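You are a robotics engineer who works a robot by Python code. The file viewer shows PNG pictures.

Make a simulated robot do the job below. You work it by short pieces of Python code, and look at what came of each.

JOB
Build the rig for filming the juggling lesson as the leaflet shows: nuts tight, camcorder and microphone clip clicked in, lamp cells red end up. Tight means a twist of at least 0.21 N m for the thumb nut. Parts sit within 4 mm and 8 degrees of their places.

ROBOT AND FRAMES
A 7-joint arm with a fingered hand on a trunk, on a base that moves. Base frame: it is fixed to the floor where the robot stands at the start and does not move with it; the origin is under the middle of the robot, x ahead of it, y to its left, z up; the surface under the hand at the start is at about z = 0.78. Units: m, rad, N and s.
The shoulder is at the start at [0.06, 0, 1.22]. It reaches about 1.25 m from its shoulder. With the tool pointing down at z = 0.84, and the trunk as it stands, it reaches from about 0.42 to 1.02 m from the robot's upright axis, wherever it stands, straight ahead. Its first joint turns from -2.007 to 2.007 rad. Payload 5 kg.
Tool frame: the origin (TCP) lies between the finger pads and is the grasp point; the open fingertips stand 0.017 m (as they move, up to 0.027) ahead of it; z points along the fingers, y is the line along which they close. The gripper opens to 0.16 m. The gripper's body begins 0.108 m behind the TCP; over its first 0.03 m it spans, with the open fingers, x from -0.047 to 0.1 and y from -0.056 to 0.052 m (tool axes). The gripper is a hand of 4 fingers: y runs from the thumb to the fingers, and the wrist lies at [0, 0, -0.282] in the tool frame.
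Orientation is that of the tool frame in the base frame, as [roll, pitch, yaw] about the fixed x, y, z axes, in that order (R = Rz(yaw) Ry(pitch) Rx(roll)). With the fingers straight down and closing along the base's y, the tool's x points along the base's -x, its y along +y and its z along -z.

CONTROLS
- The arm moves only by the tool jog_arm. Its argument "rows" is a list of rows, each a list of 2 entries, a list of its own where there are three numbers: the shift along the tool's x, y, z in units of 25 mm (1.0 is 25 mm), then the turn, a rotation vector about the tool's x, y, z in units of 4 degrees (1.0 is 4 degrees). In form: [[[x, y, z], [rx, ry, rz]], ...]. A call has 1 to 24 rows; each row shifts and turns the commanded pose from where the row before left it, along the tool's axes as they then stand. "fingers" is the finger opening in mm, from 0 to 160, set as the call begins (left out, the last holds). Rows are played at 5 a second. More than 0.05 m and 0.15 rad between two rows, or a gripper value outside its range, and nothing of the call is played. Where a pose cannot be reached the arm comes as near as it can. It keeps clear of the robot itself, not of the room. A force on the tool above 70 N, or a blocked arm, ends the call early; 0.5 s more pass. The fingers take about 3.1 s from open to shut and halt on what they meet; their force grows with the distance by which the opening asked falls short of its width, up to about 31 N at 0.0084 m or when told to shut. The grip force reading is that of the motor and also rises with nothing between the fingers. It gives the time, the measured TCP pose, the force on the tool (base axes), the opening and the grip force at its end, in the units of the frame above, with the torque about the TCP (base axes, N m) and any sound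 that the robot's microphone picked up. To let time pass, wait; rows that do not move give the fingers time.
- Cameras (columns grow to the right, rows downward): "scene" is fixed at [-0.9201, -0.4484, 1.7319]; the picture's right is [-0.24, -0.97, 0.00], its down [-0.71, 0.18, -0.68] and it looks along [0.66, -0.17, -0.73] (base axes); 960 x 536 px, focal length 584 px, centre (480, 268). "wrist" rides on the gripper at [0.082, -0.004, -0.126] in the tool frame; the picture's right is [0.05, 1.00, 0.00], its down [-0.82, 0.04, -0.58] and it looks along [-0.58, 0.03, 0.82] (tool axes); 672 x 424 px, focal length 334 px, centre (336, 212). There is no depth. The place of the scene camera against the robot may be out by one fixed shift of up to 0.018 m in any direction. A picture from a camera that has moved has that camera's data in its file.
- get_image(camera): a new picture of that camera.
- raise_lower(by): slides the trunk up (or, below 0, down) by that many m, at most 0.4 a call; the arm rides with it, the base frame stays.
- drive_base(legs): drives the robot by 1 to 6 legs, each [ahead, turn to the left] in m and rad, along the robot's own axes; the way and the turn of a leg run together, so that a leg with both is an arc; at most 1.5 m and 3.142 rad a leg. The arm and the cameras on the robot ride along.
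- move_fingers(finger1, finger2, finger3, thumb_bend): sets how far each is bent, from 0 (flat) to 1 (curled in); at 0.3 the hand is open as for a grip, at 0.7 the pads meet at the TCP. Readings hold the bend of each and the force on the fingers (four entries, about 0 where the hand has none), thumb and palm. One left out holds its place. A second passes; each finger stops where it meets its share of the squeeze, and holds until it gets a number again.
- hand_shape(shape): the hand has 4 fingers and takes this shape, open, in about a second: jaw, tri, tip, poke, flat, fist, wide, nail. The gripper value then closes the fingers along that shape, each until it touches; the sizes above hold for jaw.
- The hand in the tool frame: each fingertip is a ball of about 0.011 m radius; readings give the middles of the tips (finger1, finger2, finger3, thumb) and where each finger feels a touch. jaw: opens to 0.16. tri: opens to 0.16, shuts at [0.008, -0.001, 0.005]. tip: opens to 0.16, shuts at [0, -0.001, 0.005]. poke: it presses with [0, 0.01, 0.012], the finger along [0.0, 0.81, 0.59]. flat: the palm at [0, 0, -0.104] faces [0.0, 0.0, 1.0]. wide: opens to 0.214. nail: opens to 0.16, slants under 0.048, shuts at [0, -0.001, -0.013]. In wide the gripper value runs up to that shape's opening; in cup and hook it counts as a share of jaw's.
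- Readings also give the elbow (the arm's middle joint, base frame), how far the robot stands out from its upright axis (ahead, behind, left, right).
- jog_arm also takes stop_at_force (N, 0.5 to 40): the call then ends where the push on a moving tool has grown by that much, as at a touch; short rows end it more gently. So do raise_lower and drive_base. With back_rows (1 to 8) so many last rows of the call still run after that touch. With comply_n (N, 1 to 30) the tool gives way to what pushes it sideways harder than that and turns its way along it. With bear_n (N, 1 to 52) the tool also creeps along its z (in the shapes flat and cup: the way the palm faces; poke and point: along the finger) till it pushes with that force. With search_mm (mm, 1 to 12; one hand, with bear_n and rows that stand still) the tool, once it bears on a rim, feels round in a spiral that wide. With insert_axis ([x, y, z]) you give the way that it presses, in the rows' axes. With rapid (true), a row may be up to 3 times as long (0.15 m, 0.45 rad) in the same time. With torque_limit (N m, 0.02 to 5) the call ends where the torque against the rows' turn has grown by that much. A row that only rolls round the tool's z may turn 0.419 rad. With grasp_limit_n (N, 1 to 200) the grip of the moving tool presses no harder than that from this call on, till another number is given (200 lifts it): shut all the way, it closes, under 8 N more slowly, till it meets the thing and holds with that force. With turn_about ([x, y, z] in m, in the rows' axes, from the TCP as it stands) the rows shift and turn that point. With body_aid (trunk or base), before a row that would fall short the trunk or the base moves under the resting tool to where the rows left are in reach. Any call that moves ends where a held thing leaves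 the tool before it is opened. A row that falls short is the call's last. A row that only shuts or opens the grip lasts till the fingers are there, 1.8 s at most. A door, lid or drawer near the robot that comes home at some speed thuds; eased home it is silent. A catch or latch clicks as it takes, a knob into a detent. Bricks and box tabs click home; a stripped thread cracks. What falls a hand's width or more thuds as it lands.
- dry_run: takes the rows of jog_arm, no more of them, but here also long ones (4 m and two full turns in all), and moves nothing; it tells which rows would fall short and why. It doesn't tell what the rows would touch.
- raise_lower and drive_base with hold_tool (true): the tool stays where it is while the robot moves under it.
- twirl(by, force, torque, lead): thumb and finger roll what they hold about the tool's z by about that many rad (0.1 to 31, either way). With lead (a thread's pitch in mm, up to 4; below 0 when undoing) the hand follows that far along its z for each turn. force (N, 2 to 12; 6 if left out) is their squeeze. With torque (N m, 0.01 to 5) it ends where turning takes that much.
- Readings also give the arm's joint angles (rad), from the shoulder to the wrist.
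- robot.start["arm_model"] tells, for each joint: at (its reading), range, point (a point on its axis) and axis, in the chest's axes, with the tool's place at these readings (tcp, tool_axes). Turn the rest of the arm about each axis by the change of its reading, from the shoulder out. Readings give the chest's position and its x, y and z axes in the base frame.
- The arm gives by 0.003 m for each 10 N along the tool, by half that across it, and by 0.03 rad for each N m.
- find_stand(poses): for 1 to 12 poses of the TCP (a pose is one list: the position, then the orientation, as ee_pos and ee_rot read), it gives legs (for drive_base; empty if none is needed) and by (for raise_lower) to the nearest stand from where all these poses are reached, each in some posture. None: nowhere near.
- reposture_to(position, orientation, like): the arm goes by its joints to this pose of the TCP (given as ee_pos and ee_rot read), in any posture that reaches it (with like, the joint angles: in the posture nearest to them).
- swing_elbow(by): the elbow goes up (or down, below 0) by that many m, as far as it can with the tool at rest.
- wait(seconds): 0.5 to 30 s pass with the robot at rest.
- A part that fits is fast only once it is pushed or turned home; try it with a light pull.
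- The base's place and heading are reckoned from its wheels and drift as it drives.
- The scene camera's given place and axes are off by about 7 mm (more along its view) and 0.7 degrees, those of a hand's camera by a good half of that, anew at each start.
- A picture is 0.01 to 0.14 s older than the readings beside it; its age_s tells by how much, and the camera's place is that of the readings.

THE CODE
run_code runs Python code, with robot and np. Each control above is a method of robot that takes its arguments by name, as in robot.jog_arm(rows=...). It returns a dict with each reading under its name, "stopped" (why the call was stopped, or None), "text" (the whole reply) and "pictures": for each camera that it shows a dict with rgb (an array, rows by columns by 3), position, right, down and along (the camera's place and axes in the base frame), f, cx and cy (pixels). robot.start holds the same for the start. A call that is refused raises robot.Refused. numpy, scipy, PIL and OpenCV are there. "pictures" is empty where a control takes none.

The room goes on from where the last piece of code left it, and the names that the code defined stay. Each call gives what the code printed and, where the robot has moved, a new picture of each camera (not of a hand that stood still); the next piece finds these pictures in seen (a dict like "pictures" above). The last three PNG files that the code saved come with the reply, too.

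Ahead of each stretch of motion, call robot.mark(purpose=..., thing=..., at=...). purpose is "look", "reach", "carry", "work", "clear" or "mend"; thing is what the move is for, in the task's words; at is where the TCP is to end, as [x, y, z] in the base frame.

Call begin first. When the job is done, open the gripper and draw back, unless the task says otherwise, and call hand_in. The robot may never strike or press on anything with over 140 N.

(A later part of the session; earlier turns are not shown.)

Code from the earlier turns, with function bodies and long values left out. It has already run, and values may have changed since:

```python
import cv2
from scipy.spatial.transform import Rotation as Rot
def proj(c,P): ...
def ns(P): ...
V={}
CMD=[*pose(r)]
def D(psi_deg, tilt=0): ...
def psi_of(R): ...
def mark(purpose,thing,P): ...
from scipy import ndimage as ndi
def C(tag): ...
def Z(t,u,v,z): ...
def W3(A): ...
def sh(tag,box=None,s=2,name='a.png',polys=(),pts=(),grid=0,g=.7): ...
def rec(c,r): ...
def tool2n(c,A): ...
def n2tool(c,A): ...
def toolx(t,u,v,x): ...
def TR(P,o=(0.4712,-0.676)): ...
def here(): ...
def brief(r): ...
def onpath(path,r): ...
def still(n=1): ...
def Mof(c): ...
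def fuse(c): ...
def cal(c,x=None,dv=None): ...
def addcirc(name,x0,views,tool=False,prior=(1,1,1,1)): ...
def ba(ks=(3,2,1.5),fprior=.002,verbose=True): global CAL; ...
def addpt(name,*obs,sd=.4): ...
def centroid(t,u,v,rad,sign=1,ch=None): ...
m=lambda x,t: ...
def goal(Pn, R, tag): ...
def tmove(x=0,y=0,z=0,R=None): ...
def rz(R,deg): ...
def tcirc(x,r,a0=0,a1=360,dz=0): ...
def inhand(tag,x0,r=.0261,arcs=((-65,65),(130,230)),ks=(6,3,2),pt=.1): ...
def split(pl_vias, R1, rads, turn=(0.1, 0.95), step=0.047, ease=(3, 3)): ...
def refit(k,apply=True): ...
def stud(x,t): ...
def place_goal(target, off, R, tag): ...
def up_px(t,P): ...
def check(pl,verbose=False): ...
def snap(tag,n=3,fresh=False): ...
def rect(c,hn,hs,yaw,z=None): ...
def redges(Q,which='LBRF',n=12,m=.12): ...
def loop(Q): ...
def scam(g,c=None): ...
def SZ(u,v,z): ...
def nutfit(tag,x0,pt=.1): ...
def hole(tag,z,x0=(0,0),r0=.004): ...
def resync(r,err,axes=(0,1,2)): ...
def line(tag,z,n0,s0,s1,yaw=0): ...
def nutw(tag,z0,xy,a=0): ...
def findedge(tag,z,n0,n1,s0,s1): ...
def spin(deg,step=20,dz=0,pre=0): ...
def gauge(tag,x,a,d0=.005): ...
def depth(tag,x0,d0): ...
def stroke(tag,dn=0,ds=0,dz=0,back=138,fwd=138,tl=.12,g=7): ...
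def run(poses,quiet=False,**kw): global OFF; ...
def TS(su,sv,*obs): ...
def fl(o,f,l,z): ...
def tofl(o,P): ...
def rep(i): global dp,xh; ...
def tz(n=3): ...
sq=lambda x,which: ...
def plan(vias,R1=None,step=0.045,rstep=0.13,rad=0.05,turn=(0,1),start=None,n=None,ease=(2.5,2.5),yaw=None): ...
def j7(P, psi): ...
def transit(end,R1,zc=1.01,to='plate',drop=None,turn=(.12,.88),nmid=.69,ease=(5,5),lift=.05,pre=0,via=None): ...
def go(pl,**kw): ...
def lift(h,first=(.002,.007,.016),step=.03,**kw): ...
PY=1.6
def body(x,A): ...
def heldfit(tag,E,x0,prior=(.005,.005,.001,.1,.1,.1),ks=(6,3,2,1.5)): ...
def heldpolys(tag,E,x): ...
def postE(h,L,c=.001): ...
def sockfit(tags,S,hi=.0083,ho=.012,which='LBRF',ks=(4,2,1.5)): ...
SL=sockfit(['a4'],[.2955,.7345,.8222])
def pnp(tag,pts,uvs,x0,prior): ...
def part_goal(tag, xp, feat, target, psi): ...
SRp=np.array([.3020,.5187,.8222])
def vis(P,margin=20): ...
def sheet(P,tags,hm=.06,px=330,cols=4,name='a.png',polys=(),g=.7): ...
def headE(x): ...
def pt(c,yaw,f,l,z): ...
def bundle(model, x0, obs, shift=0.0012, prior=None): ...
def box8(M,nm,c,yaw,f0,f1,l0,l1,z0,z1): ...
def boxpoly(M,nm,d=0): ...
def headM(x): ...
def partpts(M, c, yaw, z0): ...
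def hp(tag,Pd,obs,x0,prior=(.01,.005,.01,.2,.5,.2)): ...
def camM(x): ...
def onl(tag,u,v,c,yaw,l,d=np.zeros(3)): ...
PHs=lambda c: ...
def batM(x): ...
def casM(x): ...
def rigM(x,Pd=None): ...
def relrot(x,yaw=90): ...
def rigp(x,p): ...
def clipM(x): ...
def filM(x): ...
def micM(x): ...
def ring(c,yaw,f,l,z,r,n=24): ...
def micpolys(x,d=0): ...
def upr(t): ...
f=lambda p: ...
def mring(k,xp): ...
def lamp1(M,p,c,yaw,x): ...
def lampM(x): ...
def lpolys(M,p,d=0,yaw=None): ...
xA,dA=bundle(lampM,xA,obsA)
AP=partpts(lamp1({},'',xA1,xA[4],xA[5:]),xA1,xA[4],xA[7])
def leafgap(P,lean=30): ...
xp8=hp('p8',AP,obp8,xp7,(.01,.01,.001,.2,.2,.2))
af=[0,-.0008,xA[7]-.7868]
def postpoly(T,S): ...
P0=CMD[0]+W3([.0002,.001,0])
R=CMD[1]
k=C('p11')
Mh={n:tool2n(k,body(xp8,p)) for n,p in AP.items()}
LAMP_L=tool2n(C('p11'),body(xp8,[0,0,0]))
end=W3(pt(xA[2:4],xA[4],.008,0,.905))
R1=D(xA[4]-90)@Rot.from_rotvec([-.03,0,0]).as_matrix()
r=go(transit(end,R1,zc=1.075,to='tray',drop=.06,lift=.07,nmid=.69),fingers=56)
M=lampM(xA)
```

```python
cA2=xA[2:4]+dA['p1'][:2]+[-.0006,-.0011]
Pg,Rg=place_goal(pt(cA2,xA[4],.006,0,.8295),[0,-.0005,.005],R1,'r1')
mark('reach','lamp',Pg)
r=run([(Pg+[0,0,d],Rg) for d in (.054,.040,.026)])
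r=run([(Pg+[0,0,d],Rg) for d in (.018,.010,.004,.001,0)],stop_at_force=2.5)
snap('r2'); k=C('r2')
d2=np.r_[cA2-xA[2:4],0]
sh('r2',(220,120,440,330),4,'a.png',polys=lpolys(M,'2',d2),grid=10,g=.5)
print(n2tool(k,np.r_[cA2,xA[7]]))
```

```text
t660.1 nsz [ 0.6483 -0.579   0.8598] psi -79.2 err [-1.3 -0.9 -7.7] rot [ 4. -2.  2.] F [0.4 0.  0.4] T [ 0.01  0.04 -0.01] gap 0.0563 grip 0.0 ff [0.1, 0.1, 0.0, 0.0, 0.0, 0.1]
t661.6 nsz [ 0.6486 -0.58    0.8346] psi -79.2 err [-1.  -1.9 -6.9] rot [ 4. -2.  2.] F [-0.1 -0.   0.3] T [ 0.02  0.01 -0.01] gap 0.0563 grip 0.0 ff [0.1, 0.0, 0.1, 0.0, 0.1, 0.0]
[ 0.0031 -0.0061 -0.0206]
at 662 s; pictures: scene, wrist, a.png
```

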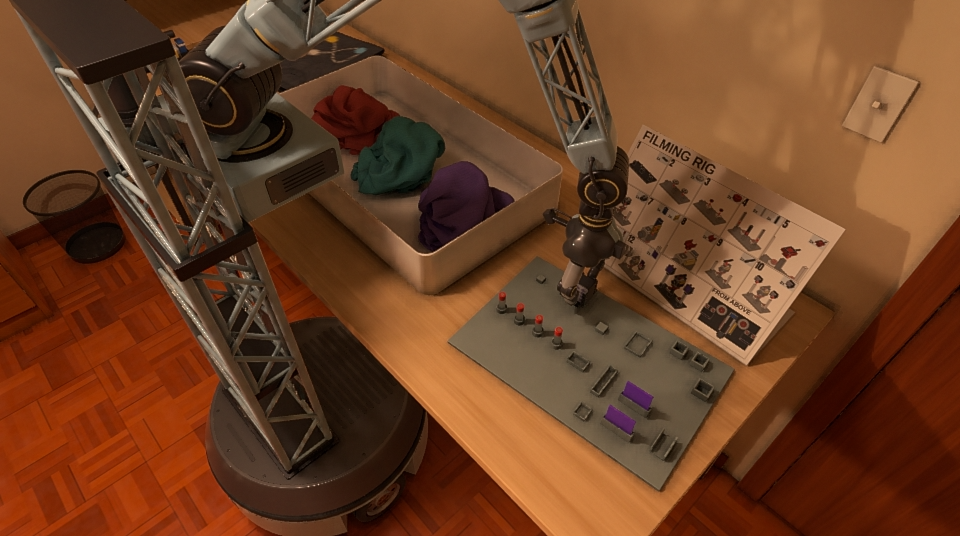

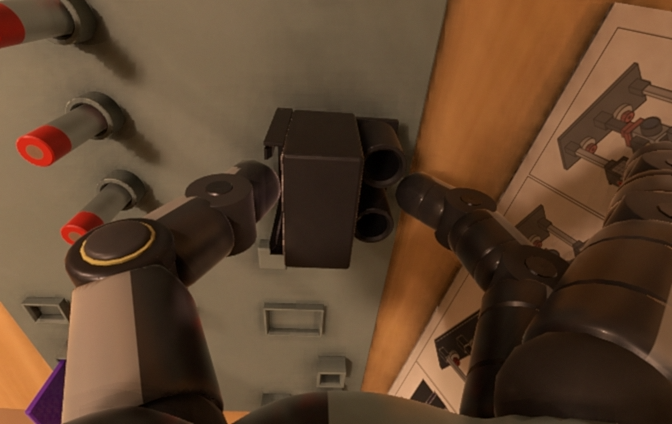

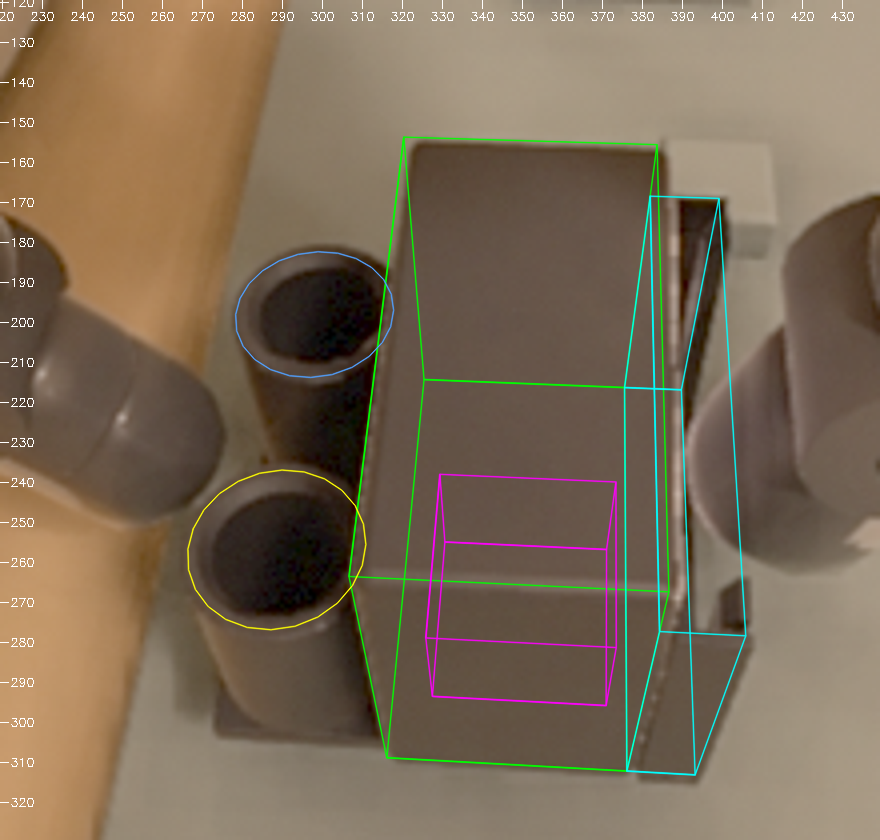

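```python
mark('carry','lamp',CMD[0]+[0,0,.06])
Pq=tmove(.0035,-.0015,0)
r=run([(Pq,CMD[1])]*5,fingers=0,grasp_limit_n=14)
if r['finger forces'][4]<9: r=run(still(2))
if .034<r['finger_gap']<.05 and r['finger forces'][1]<40:
    r=lift(.06)
snap('r3')
sh('r3',(255,135,415,320),5.5,'a.png',grid=5,g=.5)
```

```text
t663.1 nsz [ 0.646  -0.5752  0.8342] psi -79.2 err [-1.5 -0.3 -7.2] rot [ 4. -2.  2.] F [-0.2  0.   0.3] T [0.   0.01 0.  ] gap 0.039 grip 13.6 ff [0.0, 12.2, 0.0, 0.0, 10.2, 0.1]
   > mean force: [-0.22, 0.22, 0.22]
   > touch: [-, [0.0, 0.0242, 0.0052], -, [0.0004, -0.021, 0.0039]]
t664.6 nsz [ 0.6468 -0.5743  0.8931] psi -79.2 err [-0.7  0.6 -8.3] rot [ 4. -4.  2.] F [-0.1 -0.6 -0.8] T [0.01 0.02 0.01] gap 0.0376 grip 14.2 ff [0.0, 15.4, 0.0, 0.0, 11.3, 0.0]
   > touch: [-, [0.0006, 0.0245, 0.0046], -, [-0.0002, -0.0202, 0.0043]]
at 665 s; pictures: scene, wrist, a.png
```

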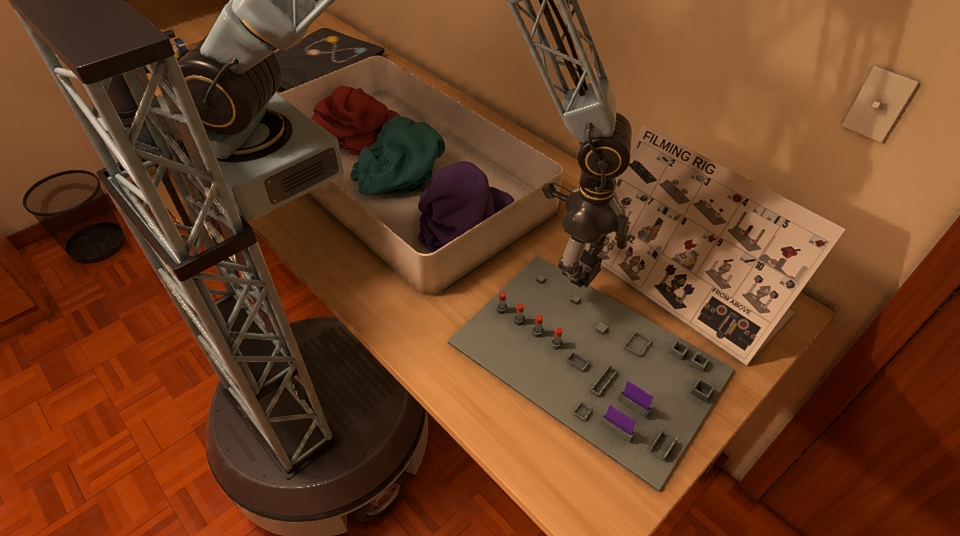

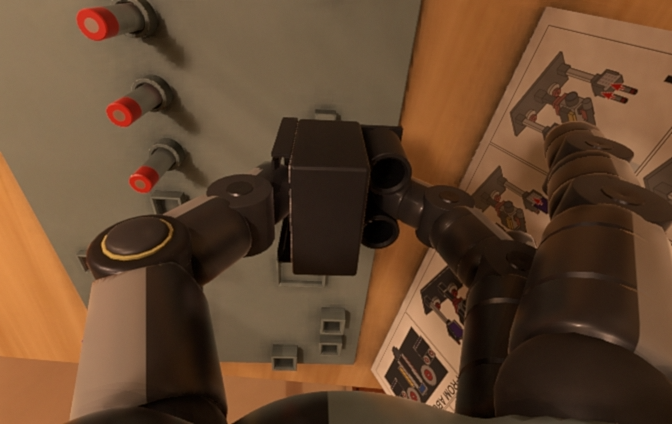

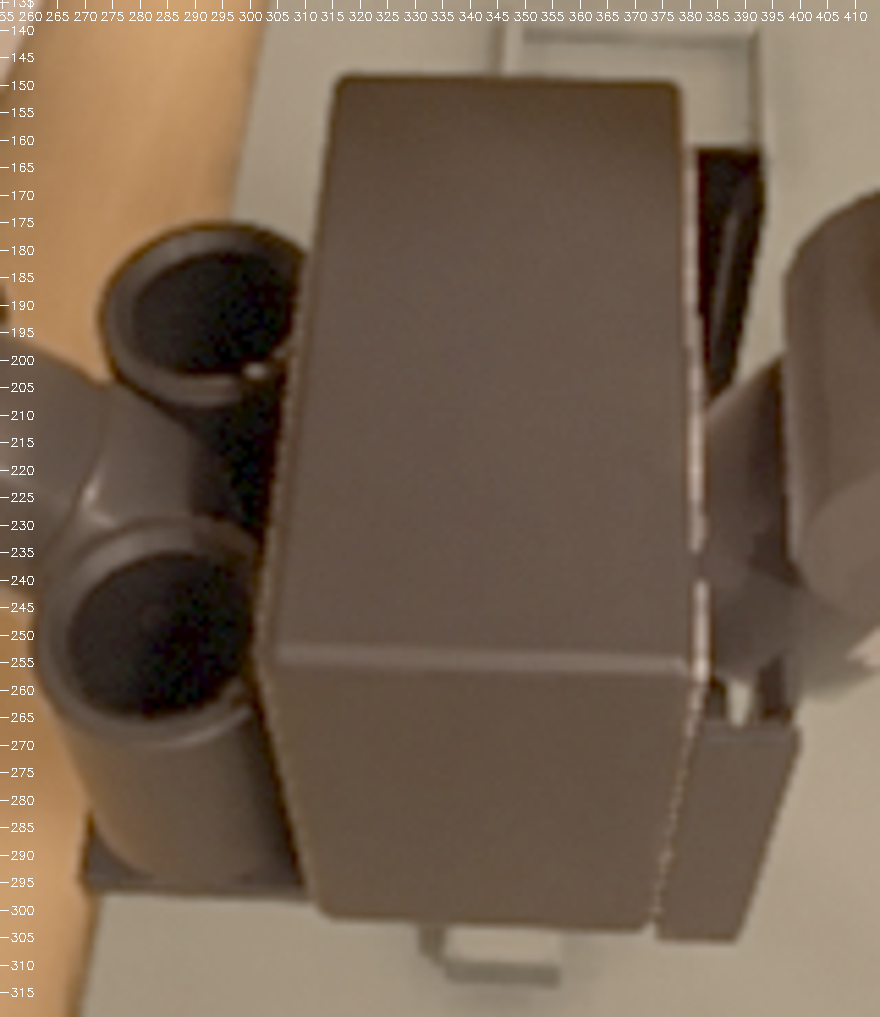

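```python
sh('r3',(240,110,460,350),4,'a.png',grid=20)
```

```text
at 665 s; pictures: a.png
```

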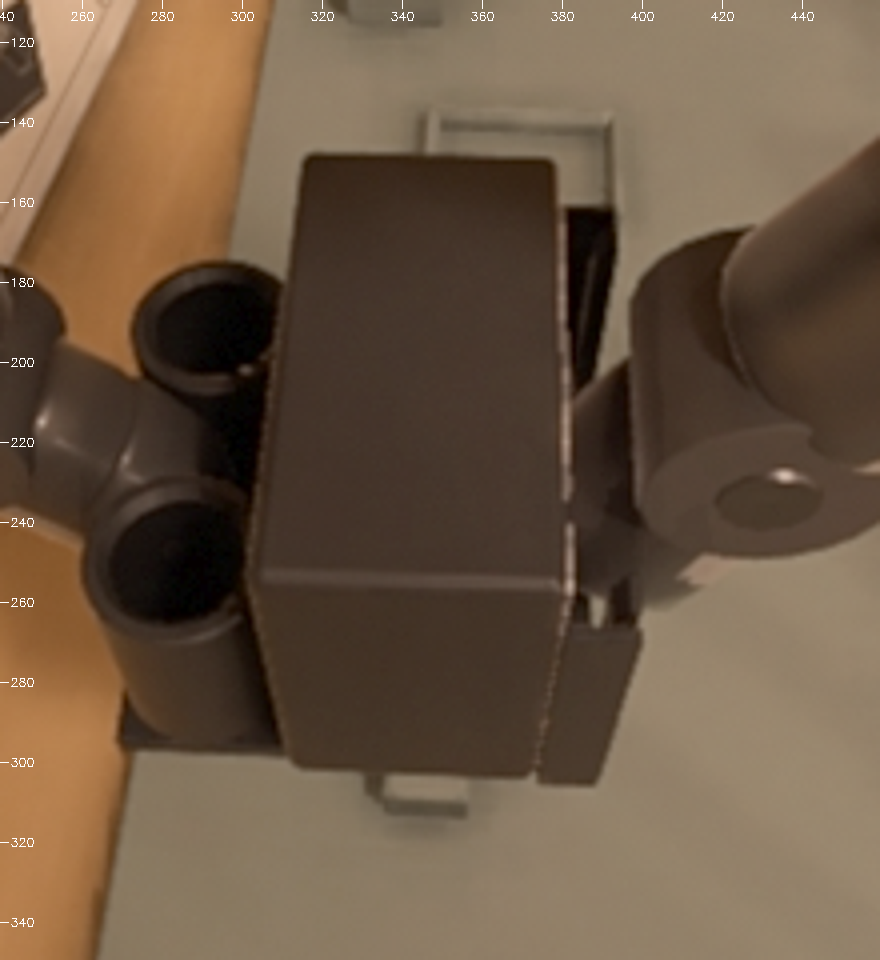

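```python
picks=[('yBR1',315,147.5),('yFR1',378.3,149.3),('yBL1',300.5,254),('yFL1',381,257),('yBL0',312,301.5),('yFL0',373,304.3),('rFL0',388.7,306),('rFL1',400.3,268.5),('rFR1',393.5,161.3),('uL',283,249),('uR',292.8,191.3)]
xp9=hp('r3',AP,picks,xp8); print(xp9)
af=[0,-.0008,xA[7]-.7868]; TB=np.array([.302,.5187,.940])
Pg,Rg=part_goal('r3',xp9,af,TB+[0,-.024,.027],PY-90)
print(ns(Pg),psi_of(Rg),ns(CMD[0]))
pl=transit(Pg,Rg,zc=1.06,to='plate',drop=.04,lift=.01,nmid=.69)
for P,R in pl: print(np.round(ns(P),3),round(psi_of(R)),round(float(leafgap(P)),3))
print(sorted(V.keys()))
```

```text
pnp [ 0.0001 -0.0035 -0.022   0.032   0.0056 -0.0055] [ 0.1  0.5  0.5  1.  -0.5 -0.2  0.4 -0.1 -0.1 -0.7  1.  -0.6 -0.3  0.4  0.2 -0.  -0.  -0.6 -0.8  0.3 -0.4 -0. ]
[ 0.0001 -0.0035 -0.022   0.032   0.0056 -0.0055]
[0.3085 0.4946 1.0214] -88.50670789191878 [ 0.6475 -0.5749  0.9014]
yaw -9, j7 -63 -> 82
[ 0.647 -0.575  0.912] -79 0.903
[ 0.648 -0.574  0.936] -79 0.915
[ 0.648 -0.57   0.974] -79 0.93
[ 0.652 -0.55   1.022] -79 0.937
[ 0.663 -0.497  1.059] -79 0.91
[ 0.675 -0.429  1.063] -80 0.855
[ 0.682 -0.359  1.064] -81 0.798
[ 0.686 -0.29   1.065] -81 0.743
[ 0.689 -0.22   1.065] -82 0.688
[ 0.69  -0.15   1.065] -83 0.633
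[ 0.69  -0.08   1.065] -83 0.578
[ 0.688 -0.01   1.065] -84 0.525
[0.678 0.059 1.065] -84 0.475
[0.659 0.126 1.065] -85 0.43
[0.63  0.189 1.064] -86 0.391
[0.592 0.248 1.064] -86 0.36
[0.546 0.3   1.064] -87 0.336
[0.494 0.347 1.063] -88 0.32
[0.439 0.39  1.063] -88 0.307
[0.387 0.432 1.062] -89 0.294
[0.346 0.464 1.062] -89 0.284
[0.318 0.487 1.053] -89 0.273
[0.309 0.494 1.032] -89 0.26
[0.308 0.495 1.021] -89 0.255
['a0', 'a1', 'a2', 'a3', 'a4', 'a5', 'a6', 'a7', 'b0', 'b1', 'b2', 'b3', 'b4', 'b5', 'c0', 'c1', 'c2', 'c3', 'c4', 'c5', 'c6', 'c7', 'c8', 'c9', 'e0', 'e1', 'e2', 'e3', 'e4', 'e5', 'e6', 'h0', 'h1', 'h2', 'h3', 'h4', 'h5', 'h6', 'h7', 'k0', 'k1', 'k2', 'k3', 'k4', 'k5', 'l0', 'l1', 'l2', 'l3', 'l4', 'l5', 'l6', 'l7', 'm0', 'm1', 'm10', 'm11', 'm12', 'm13', 'm14', 'm2', 'm3', 'm4', 'm5', 'm6', 'm7', 'm8', 'm9', 'n0', 'n1', 'n10', 'n11', 'n12', 'n2', 'n3', 'n4', 'n5', 'n6', 'n7', 'n8', 'n9', 'nq', 'ns', 'p0', 'p1', 'p10', 'p11', 'p2', 'p3', 'p4', 'p5', 'p6', 'p7', 'p8', 'p9', 'q0', 'q1', 'q2', 'q3', 'q4', 'q5', 'q6', 'r1', 'r2', 'r3', 's', 's0', 's1', 's2', 's3', 's4', 's5', 's6', 't0', 't1', 't10', 't11', 't2', 't3', 't4', 't5', 't6', 't7', 't8', 't9', 'u0', 'u1', 'u2', 'u3', 'u4']
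at 665 s; pictures: none, as the robot has not moved
```

```python
mark('carry','lamp (right post)',Pg-[0,0,.05])
r=go(pl); snap('r4'); print(r['finger forces'] if 'finger forces' in r else r.keys())
sh('r4',(220,90,480,400),3,'a.png',grid=20)
```

```text
t670.0 nsz [0.31   0.4942 1.0115] psi -88.3 err [ 1.5 -0.4 -9.9] rot [ 3. -0. -3.] F [-0.1  0.9 -0.3] T [ 0.03 -0.01  0.  ] gap 0.0364 grip 14.0 ff [0.1, 20.8, 0.0, 0.0, 10.3, 0.0]
   > touch: [-, [0.0002, 0.0251, 0.0051], -, [0.0007, -0.019, 0.0036]]
   joints [-1.196, 0.52, 0.284, 1.997, -0.283, 0.66, 1.689]
[0.1, 20.8, 0.0, 0.0, 10.3, 0.0]
at 670 s; pictures: scene, wrist, a.png
```

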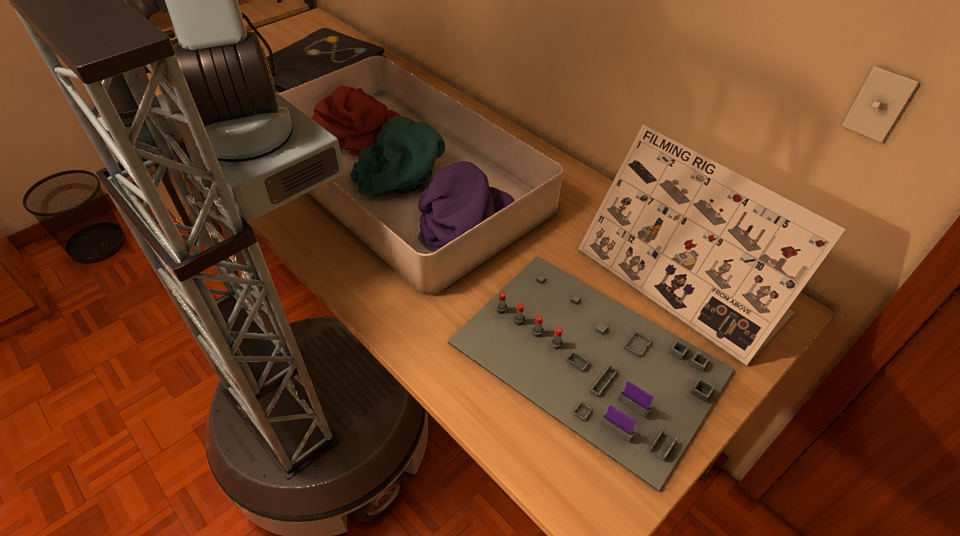

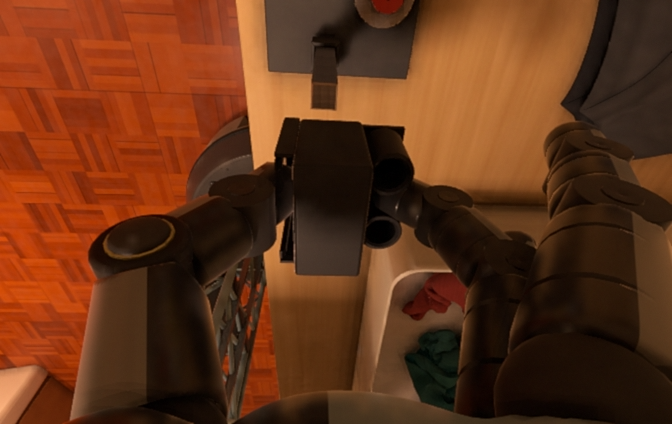

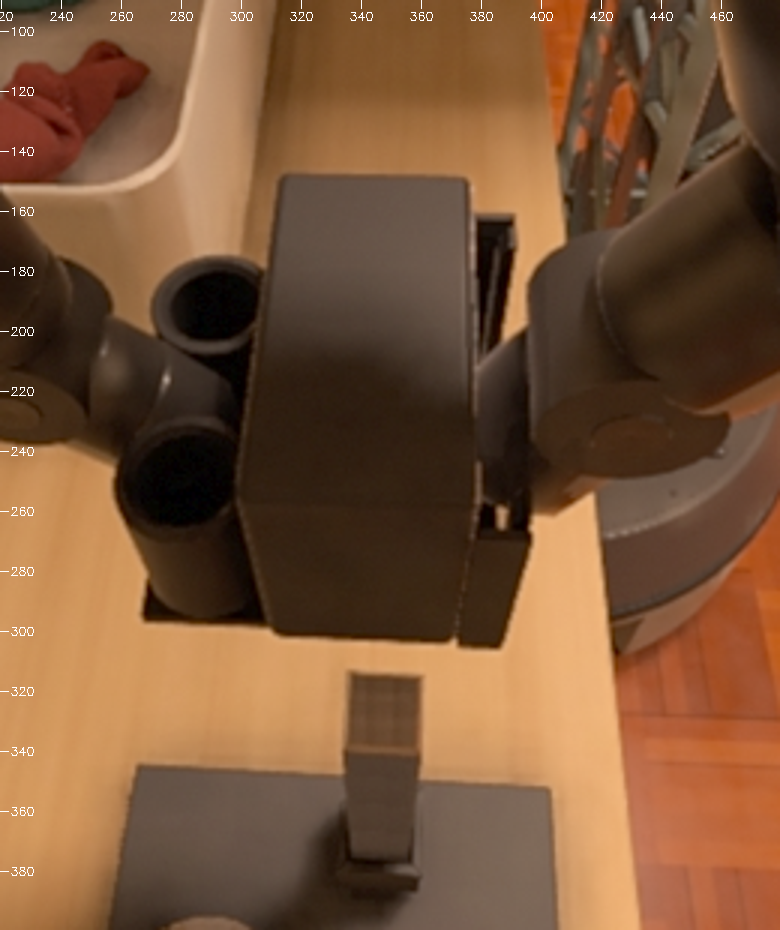

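```python
sh('r4',(255,230,415,395),6,'a.png',grid=10,g=.55)
sh('r4',(255,135,415,280),6,'b.png',grid=10,g=.55)
```

```text
at 670 s; pictures: a.png, b.png
```

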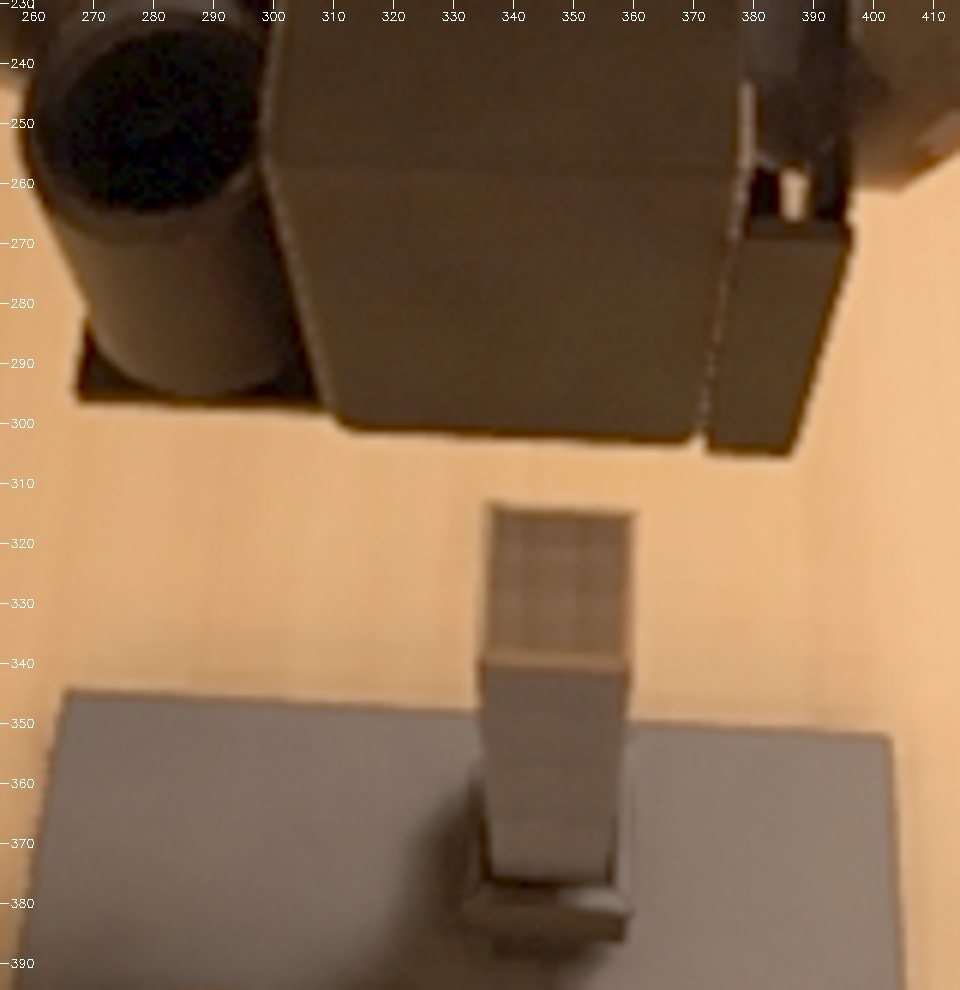

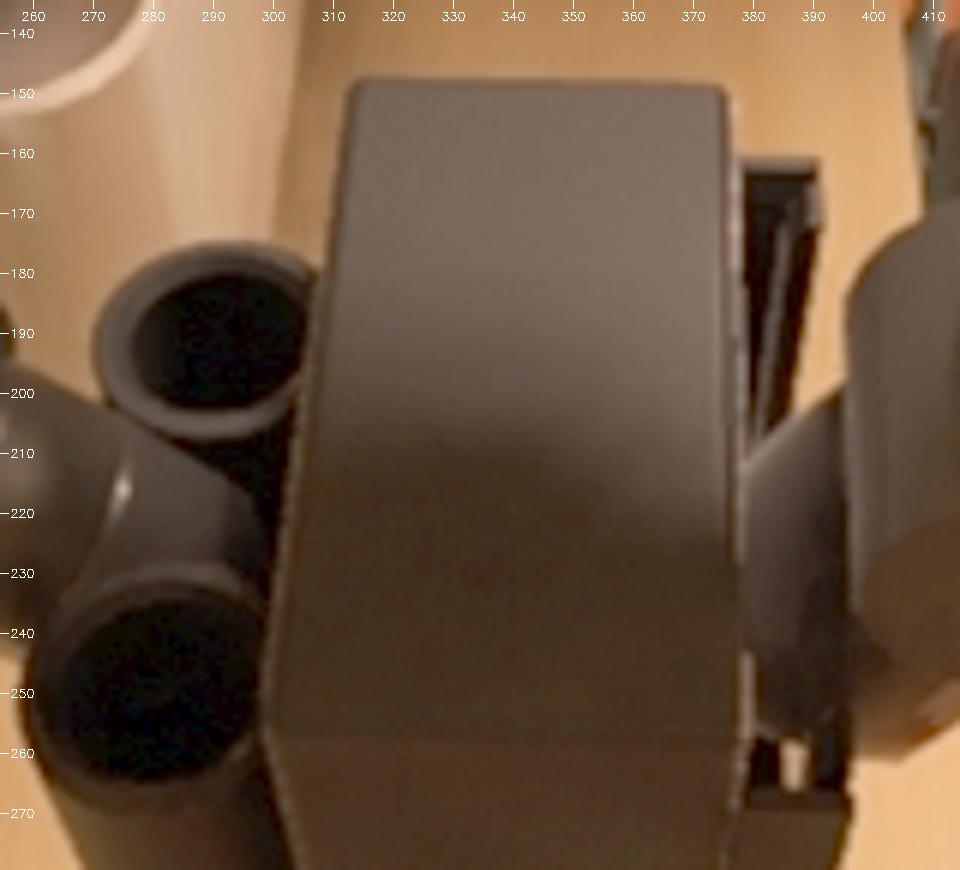

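```python
picks=[('yBR1',312.5,147.3),('yFR1',376,149),('yBL1',298.3,254.3),('yFL1',378.7,257),('yBL0',310,301.3),('yFL0',371,304),('rFL0',386.7,306),('rFL1',397.5,268.5),('rFR1',391.3,161),('uL',280.5,249),('uR',290.3,191.3)]
xp9=hp('r4',AP,picks,xp9)
Q=np.array([Z('r4',u,v,.939) for u,v in [(335.3,313.2),(360.5,314.6),(359.8,340.5),(334.2,339.4)]]); print(Q,Q.mean(0),np.linalg.norm(Q-np.roll(Q,1,0),axis=1))
print('socket',[Z('r4',u,v,.8222) for u,v in [(332,380.5),(359.5,382)]])
print('plate',[Z('r4',u,v,.7917) for u,v in [(265.3,344.2),(403,352.3)]])
print(tool2n(C('r4'),body(xp9,af)))
print(TB, LAMP_L, SL, SRp)
```

```text
pnp [ 0.0002 -0.0025 -0.0222  0.0295  0.0028 -0.0093] [ 0.1  0.5  0.5  1.  -0.2 -0.1  0.6 -0.2 -0.1 -0.8  1.1 -0.6 -0.2  0.6 -0.3  0.   0.  -0.6 -0.9  0.2 -0.6  0.1]
[[0.3095 0.5114 0.939 ]
 [0.2942 0.511  0.939 ]
 [0.2939 0.5262 0.939 ]
 [0.3087 0.5268 0.939 ]] [0.3016 0.5189 0.939 ] [0.0154 0.0153 0.0151 0.0149]
socket [array([0.3137, 0.5316, 0.8222]), array([0.2901, 0.5308, 0.8222])]
plate [array([0.3852, 0.5002, 0.7917]), array([0.2481, 0.4965, 0.7917])]
[0.3054 0.4941 0.9655]
[0.302  0.5187 0.94  ] [0.2964 0.7357 0.9886] [0.2948 0.7347 0.8222] [0.302  0.5187 0.8222]
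at 670 s; pictures: none, as the robot has not moved
```

```python
TB=np.array([.3016,.5189,.940])
Pg,Rg=part_goal('r4',xp9,af,TB+[0,0,.005],PY-90)
mark('carry','lamp (right post)',Pg-[0,0,.034])
r=run(plan([Pg+[0,0,.012],Pg],Rg,step=.012,rad=.01,ease=(1.5,2.5))); snap('r5')
print(tool2n(C('r5'),body(xp9,af)))
sh('r5',(255,230,415,395),6,'a.png',grid=10,g=.55,polys=postpoly(TB-[0,0,.001],SRp))
```

```text
t671.5 nsz [0.3057 0.5187 0.9926] psi -88.8 err [ 0.8 -0.7 -8.3] rot [-1. -0. -4.] F [ 0.1 -0.4 -0.2] T [0.01 0.02 0.02] gap 0.0364 grip 13.9 ff [0.0, 21.0, 0.0, 0.0, 10.2, 0.0]
   > touch: [-, [-0.0001, 0.0251, 0.0055], -, [0.0005, -0.0192, 0.004]]
[0.3009 0.5189 0.947 ]
at 671 s; pictures: scene, wrist, a.png
```

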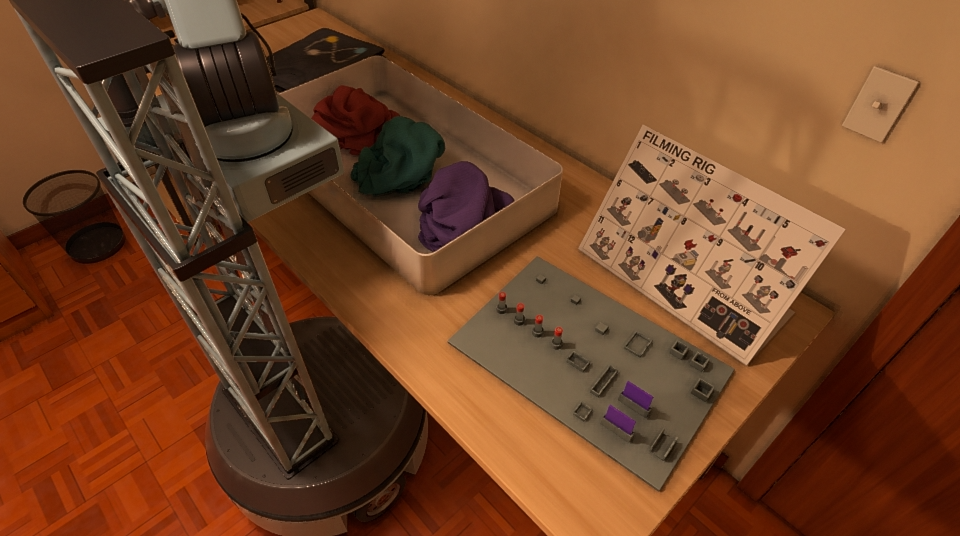

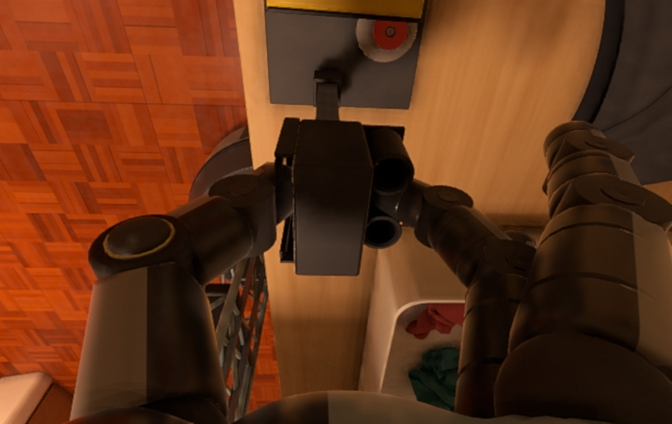

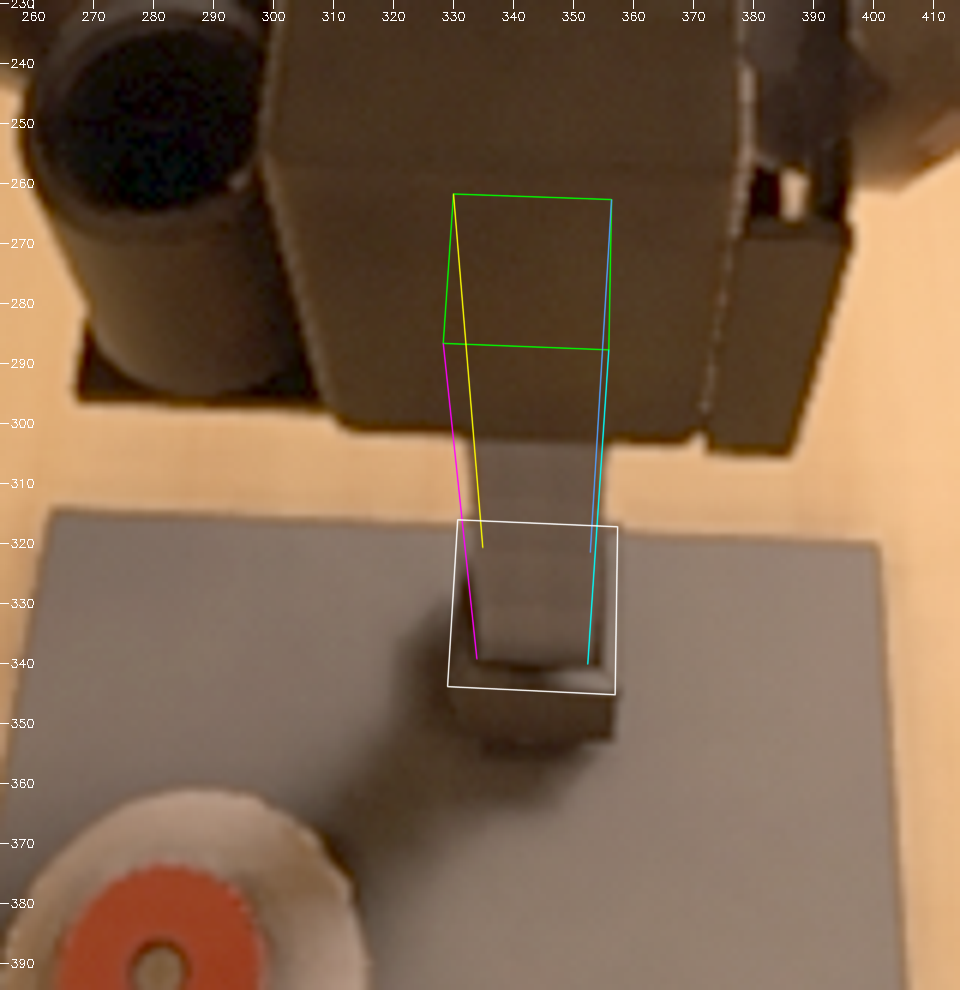

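```python
P0=CMD[0].copy()
mark('carry','lamp (right post)',P0-[0,0,.028])
r=run([(P0-[0,0,d],CMD[1]) for d in (.003,.007,.011,.015,.019,.023,.026,.029,.032)],stop_at_force=3.5); snap('r6')
print(tool2n(C('r6'),body(xp9,af)))
sh('r6',(220,90,480,400),3,'a.png',grid=20)
```

```text
t673.8 nsz [0.3068 0.5201 0.9675] psi -88.8 err [ 2.   0.7 -8.3] rot [-1. -0. -4.] F [ 0.1 -0.3 -0.1] T [-0.02  0.07 -0.02] gap 0.0368 grip 14.1 ff [0.1, 22.6, 0.1, 0.0, 11.6, 0.0]
   > touch: [-, [0.0001, 0.0246, 0.0052], -, [0.0002, -0.0191, 0.0041]]
   > stopped in row 9: the force on the tool changed by as much as was asked; the commanded pose now lies on the row's line, as far along as the tool got
[0.3021 0.5199 0.9213]
at 674 s; pictures: scene, wrist, a.png
```

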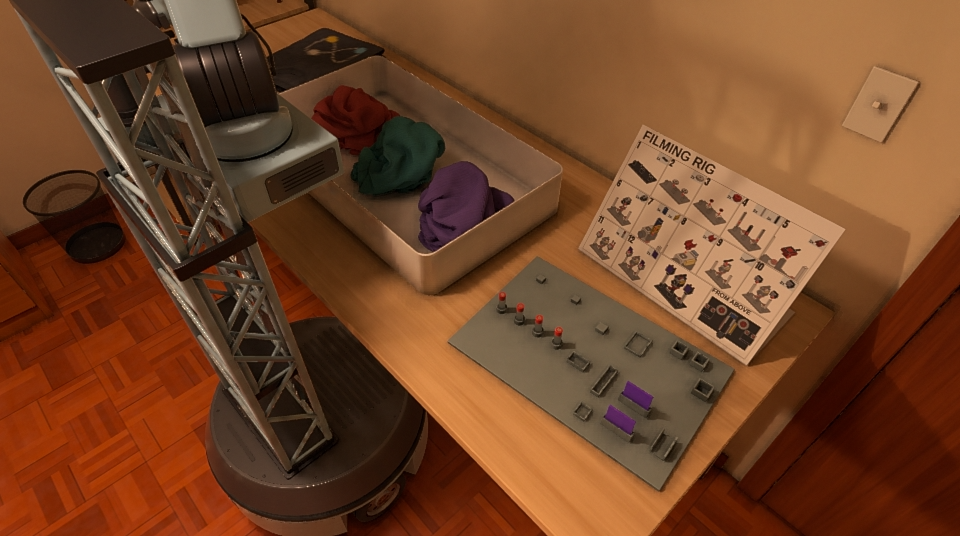

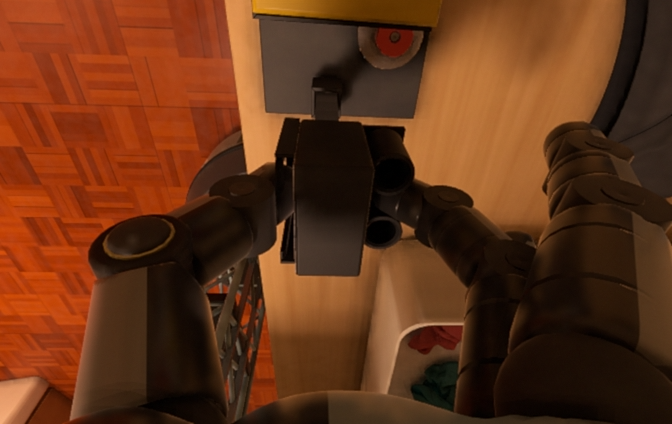

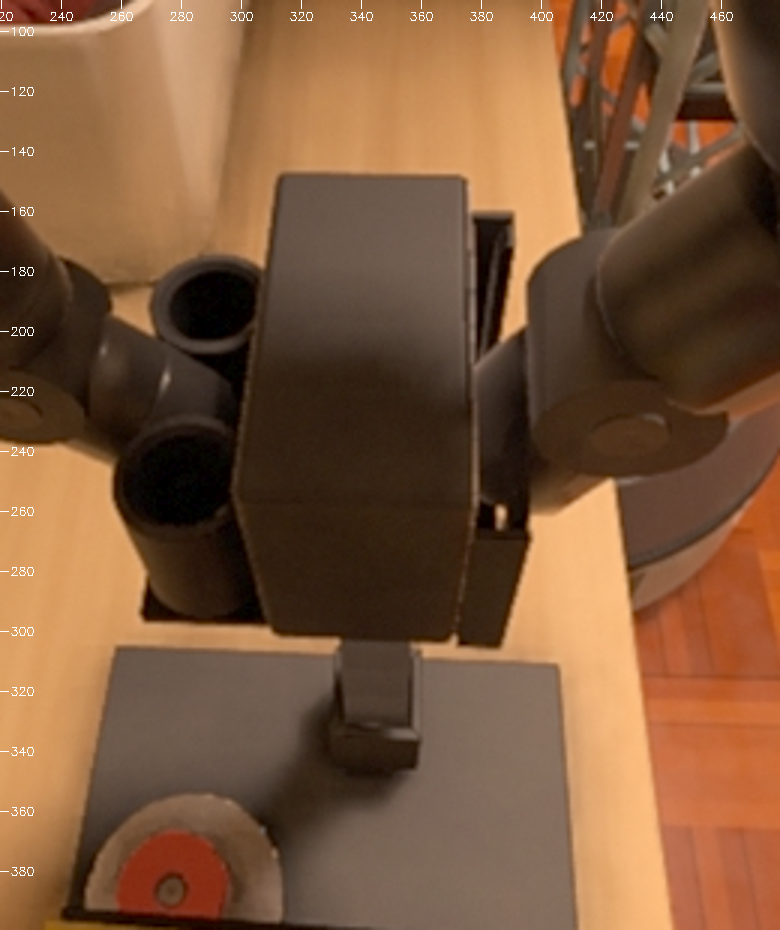

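```python
CELL=[np.array([.506,-.495,.836]),np.array([.5136,-.539,.836]),np.array([.5215,-.5835,.836]),np.array([.5288,-.6275,.836])]
print(vis(CELL[1]))
```

```text
[('t1', np.float64(0.34), [0.36, -0.71, 1.09]), ('t2', np.float64(0.24), [0.39, -0.7, 0.97]), ('t3', np.float64(0.23), [0.39, -0.71, 0.94]), ('t4', np.float64(0.23), [0.39, -0.71, 0.94]), ('p0', np.float64(0.25), [0.4, -0.71, 0.96]), ('t5', np.float64(0.25), [0.39, -0.71, 0.98]), ('t6', np.float64(0.24), [0.39, -0.71, 0.95]), ('t7', np.float64(0.23), [0.39, -0.71, 0.93]), ('t8', np.float64(0.23), [0.39, -0.7, 0.93]), ('t10', np.float64(0.24), [0.39, -0.71, 0.96]), ('t11', np.float64(0.24), [0.39, -0.71, 0.96]), ('p1', np.float64(0.24), [0.6, -0.41, 1.02]), ('p2', np.float64(0.22), [0.6, -0.41, 0.99]), ('p3', np.float64(0.26), [0.6, -0.41, 1.04]), ('p4', np.float64(0.23), [0.6, -0.41, 1.01]), ('p5', np.float64(0.21), [0.6, -0.41, 0.99]), ('p6', np.float64(0.21), [0.61, -0.41, 0.96]), ('p7', np.float64(0.25), [0.61, -0.41, 1.02]), ('n0', np.float64(0.14), [0.48, -0.55, 0.98]), ('n1', np.float64(0.1), [0.48, -0.55, 0.93]), ('n2', np.float64(0.09), [0.49, -0.55, 0.92]), ('n3', np.float64(0.09), [0.49, -0.55, 0.92]), ('n4', np.float64(0.14), [0.49, -0.55, 0.97]), ('a0', np.float64(0.47), [0.7, -0.88, 1.11]), ('a1', np.float64(0.44), [0.71, -0.87, 1.05]), ('a2', np.float64(0.45), [0.71, -0.87, 1.05]), ('a3', np.float64(0.5), [0.71, -0.87, 1.15]), ('b0', np.float64(0.51), [0.72, -0.91, 1.11]), ('b1', np.float64(0.48), [0.72, -0.92, 1.05]), ('b2', np.float64(0.53), [0.72, -0.91, 1.15]), ('k0', np.float64(0.49), [0.67, -0.95, 1.05]), ('k2', np.float64(0.51), [0.67, -0.96, 1.08]), ('h5', np.float64(1.33), [0.29, 0.76, 1.02]), ('e0', np.float64(0.25), [0.44, -0.7, 1.01]), ('e1', np.float64(0.23), [0.45, -0.71, 0.97]),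 ('e2', np.float64(0.25), [0.45, -0.71, 1.02]), ('l0', np.float64(0.34), [0.33, -0.79, 0.97]), ('l1', np.float64(0.32), [0.34, -0.79, 0.92]), ('l2', np.float64(0.34), [0.34, -0.79, 0.98]), ('r1', np.float64(0.23), [0.62, -0.49, 1.03])]
at 674 s; pictures: none, as the robot has not moved
```

```python
def circ(c,r,n=24,a0=0,a1=360): a=np.radians(np.linspace(a0,a1,n+1)); return np.c_[c[0]+r*np.cos(a),c[1]+r*np.sin(a),np.full(n+1,c[2])]
sheet(np.mean(CELL,0)-[0,0,.02],['p1','p6','r1','e0','e2','t5'],hm=.1,px=500,cols=3,polys=[circ(c,.007) for c in CELL])
```

```text
at 674 s; pictures: a.png
```

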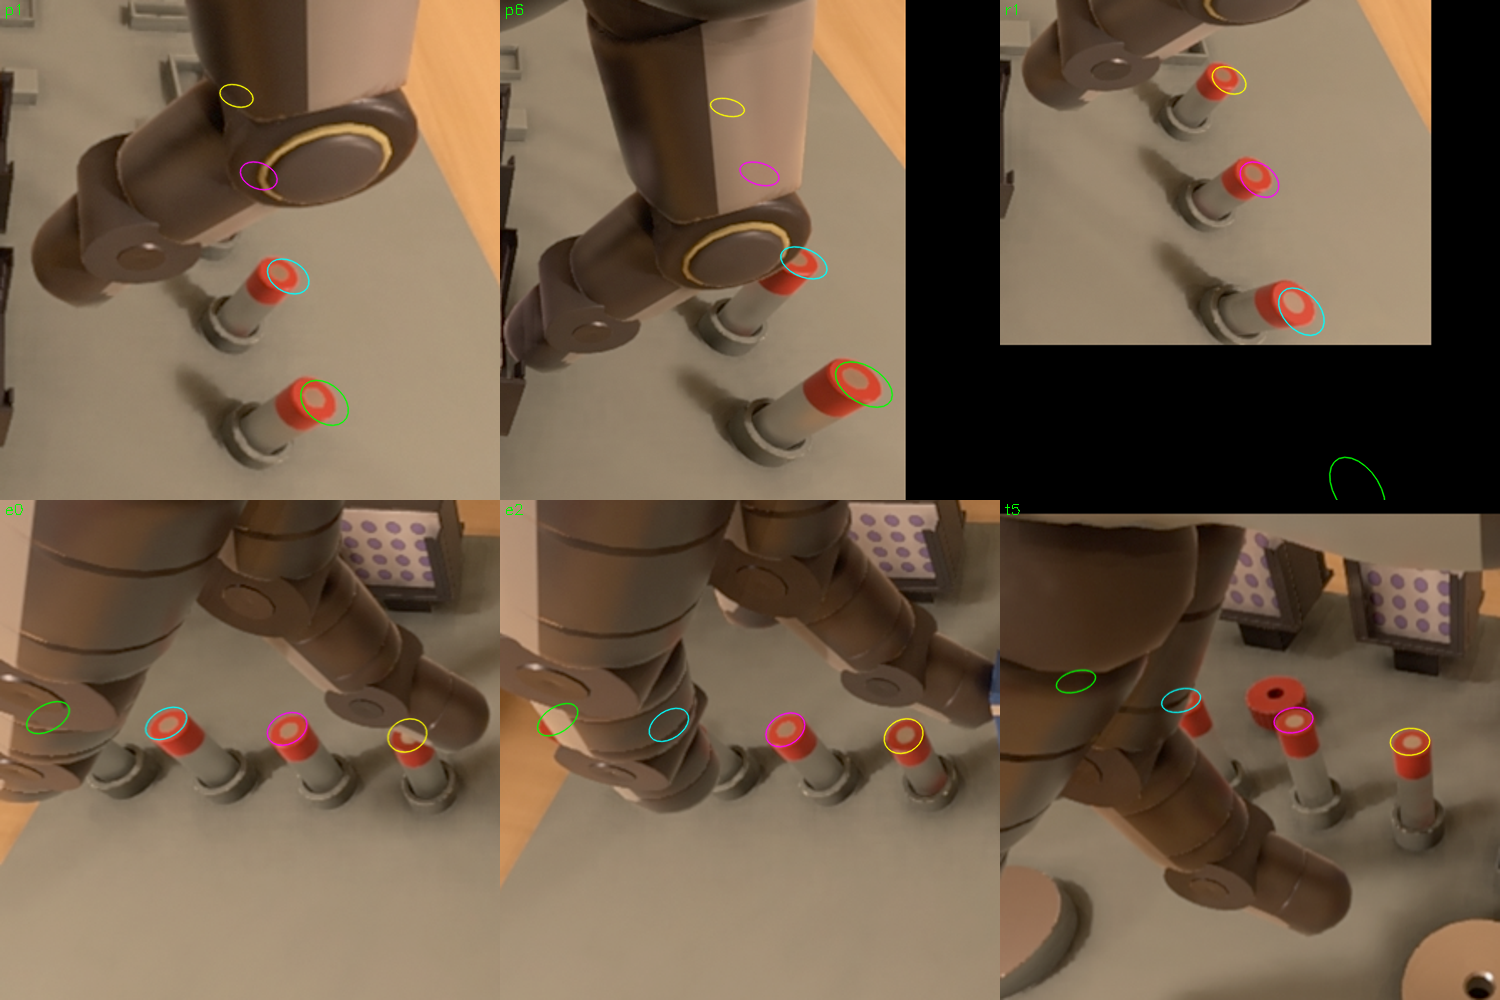

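```python
def button(t,P,h=16):
    c=C(t); uv=proj(c,W3(P)); d=(W3(P)-c['position'])@c['along']; h=int(334*.014/d); u0,v0=int(uv[0])-h,int(uv[1])-h
    if u0<0 or v0<0 or u0+2*h>672 or v0+2*h>424: return None
    im=cv2.resize(c['rgb'][v0:v0+2*h,u0:u0+2*h].astype(np.float32),None,fx=6,fy=6,interpolation=cv2.INTER_CUBIC)
    q=im[...,1]/(im[...,0]+1); red=q<.47
    lab,n=ndi.label(~red); best=None
    for i in range(1,n+1):
        m=lab==i
        if m[0].any() or m[-1].any() or m[:,0].any() or m[:,-1].any() or m.sum()<200: continue
        yy,xx=np.nonzero(m); best=(u0+(xx.mean()+.5)/6-.5,v0+(yy.mean()+.5)/6-.5)
    return None if best is None else (671-best[0],423-best[1])
obs=[]
for t in ['p1','p2','p3','p4','p5','p6','p7','r1','r2','r3','e0','e1','e2','t2','t5','t6','t10','n0','n1','n4','l0','l2']:
    for i,c in enumerate(CELL):
        b=button(t,c)
        if b: obs.append((t,'c%d'%i,*b))
print([(o[0],o[1],round(o[2],1),round(o[3],1)) for o in obs])
xc,shf=bundle(lambda x:{'c%d'%i:np.array([x[2*i],x[2*i+1],x[8]]) for i in range(4)},np.r_[np.array(CELL)[:,:2].ravel(),.836],obs)
```

```text
[('p1', 'c0', np.float64(530.8), np.float64(312.6)), ('p1', 'c1', np.float64(511.4), np.float64(244.0)), ('p1', 'c3', np.float64(476.3), np.float64(158.2)), ('p2', 'c0', np.float64(590.3), np.float64(286.9)), ('p2', 'c1', np.float64(560.0), np.float64(208.9)), ('p3', 'c0', np.float64(535.9), np.float64(324.1)), ('p3', 'c1', np.float64(517.7), np.float64(257.4)), ('p4', 'c0', np.float64(578.9), np.float64(302.4)), ('p4', 'c1', np.float64(551.9), np.float64(227.0)), ('p5', 'c0', np.float64(609.4), np.float64(284.2)), ('p5', 'c1', np.float64(575.0), np.float64(203.6)), ('p7', 'c0', np.float64(561.4), np.float64(315.3)), ('p7', 'c1', np.float64(538.7), np.float64(244.5)), ('r1', 'c2',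 np.float64(550.0), np.float64(306.2)), ('r1', 'c3', np.float64(529.2), np.float64(238.8)), ('r3', 'c2', np.float64(552.4), np.float64(307.8)), ('r3', 'c3', np.float64(531.4), np.float64(239.2)), ('e0', 'c1', np.float64(100.9), np.float64(236.2)), ('e0', 'c2', np.float64(173.4), np.float64(239.8)), ('e1', 'c2', np.float64(144.6), np.float64(207.5)), ('e2', 'c2', np.float64(178.0), np.float64(253.3)), ('e2', 'c3', np.float64(249.2), np.float64(256.7)), ('t2', 'c2', np.float64(187.0), np.float64(120.6)), ('t2', 'c3', np.float64(276.6), np.float64(139.9)), ('t5', 'c2', np.float64(234.6), np.float64(120.2)), ('t5', 'c3', np.float64(303.1), np.float64(132.5)), ('t6', 'c2', np.float64(217.8), np.float64(74.0)), ('t6', 'c3', np.float64(294.9), np.float64(86.1)), ('t10', 'c2', np.float64(249.2), np.float64(90.9)), ('t10', 'c3', np.float64(321.3), np.float64(104.9)), ('n0', 'c0', np.float64(209.3), np.float64(332.7)), ('n0', 'c1', np.float64(319.5), np.float64(338.9)), ('n0', 'c2', np.float64(431.5), np.float64(345.1)), ('n0', 'c3', np.float64(545.5), np.float64(351.5)), ('n1', 'c0', np.float64(152.6), np.float64(298.0)), ('n1', 'c1', np.float64(309.6), np.float64(306.5)), ('n1', 'c2', np.float64(470.4), np.float64(315.0)), ('n4', 'c0', np.float64(204.1), np.float64(342.1)), ('n4', 'c1', np.float64(317.5), np.float64(348.6)), ('n4', 'c2', np.float64(432.7), np.float64(355.2)), ('n4', 'c3', np.float64(549.8), np.float64(361.8))]
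x [ 0.5064 -0.4963  0.5142 -0.5404  0.5223 -0.584   0.53   -0.6287  0.8355] 
sd [0.0003 0.0004 0.0003 0.0003 0.0003 0.0003 0.0003 0.0004 0.0004] 
shifts {'e0': [-1.2, -0.1, 0.4], 'e1': [0.5, 0.3, 0.5], 'e2': [-0.5, 0.8, -0.1], 'n0': [-0.4, 1.5, 0.6], 'n1': [-0.1, 0.6, 0.5], 'n4': [-0.2, -0.2, 0.6], 'p1': [-0.5, -2.7, -9.0], 'p2': [1.6, -0.3, -0.9], 'p3': [1.8, -0.1, -0.6], 'p4': [1.9, -0.3, -0.7], 'p5': [1.3, 0.4, -0.6], 'p7': [1.6, 0.2, -1.0], 'r1': [0.8, -1.5, 0.0], 'r3': [1.2, -1.0, -0.9], 't10': [-0.5, 0.8, -0.3], 't2': [-6.9, -0.3, 11.8], 't5': [-0.3, 0.7, -0.4], 't6': [-0.1, 1.0, 0.1]} rms px 1.86
at 674 s; pictures: none, as the robot has not moved
```

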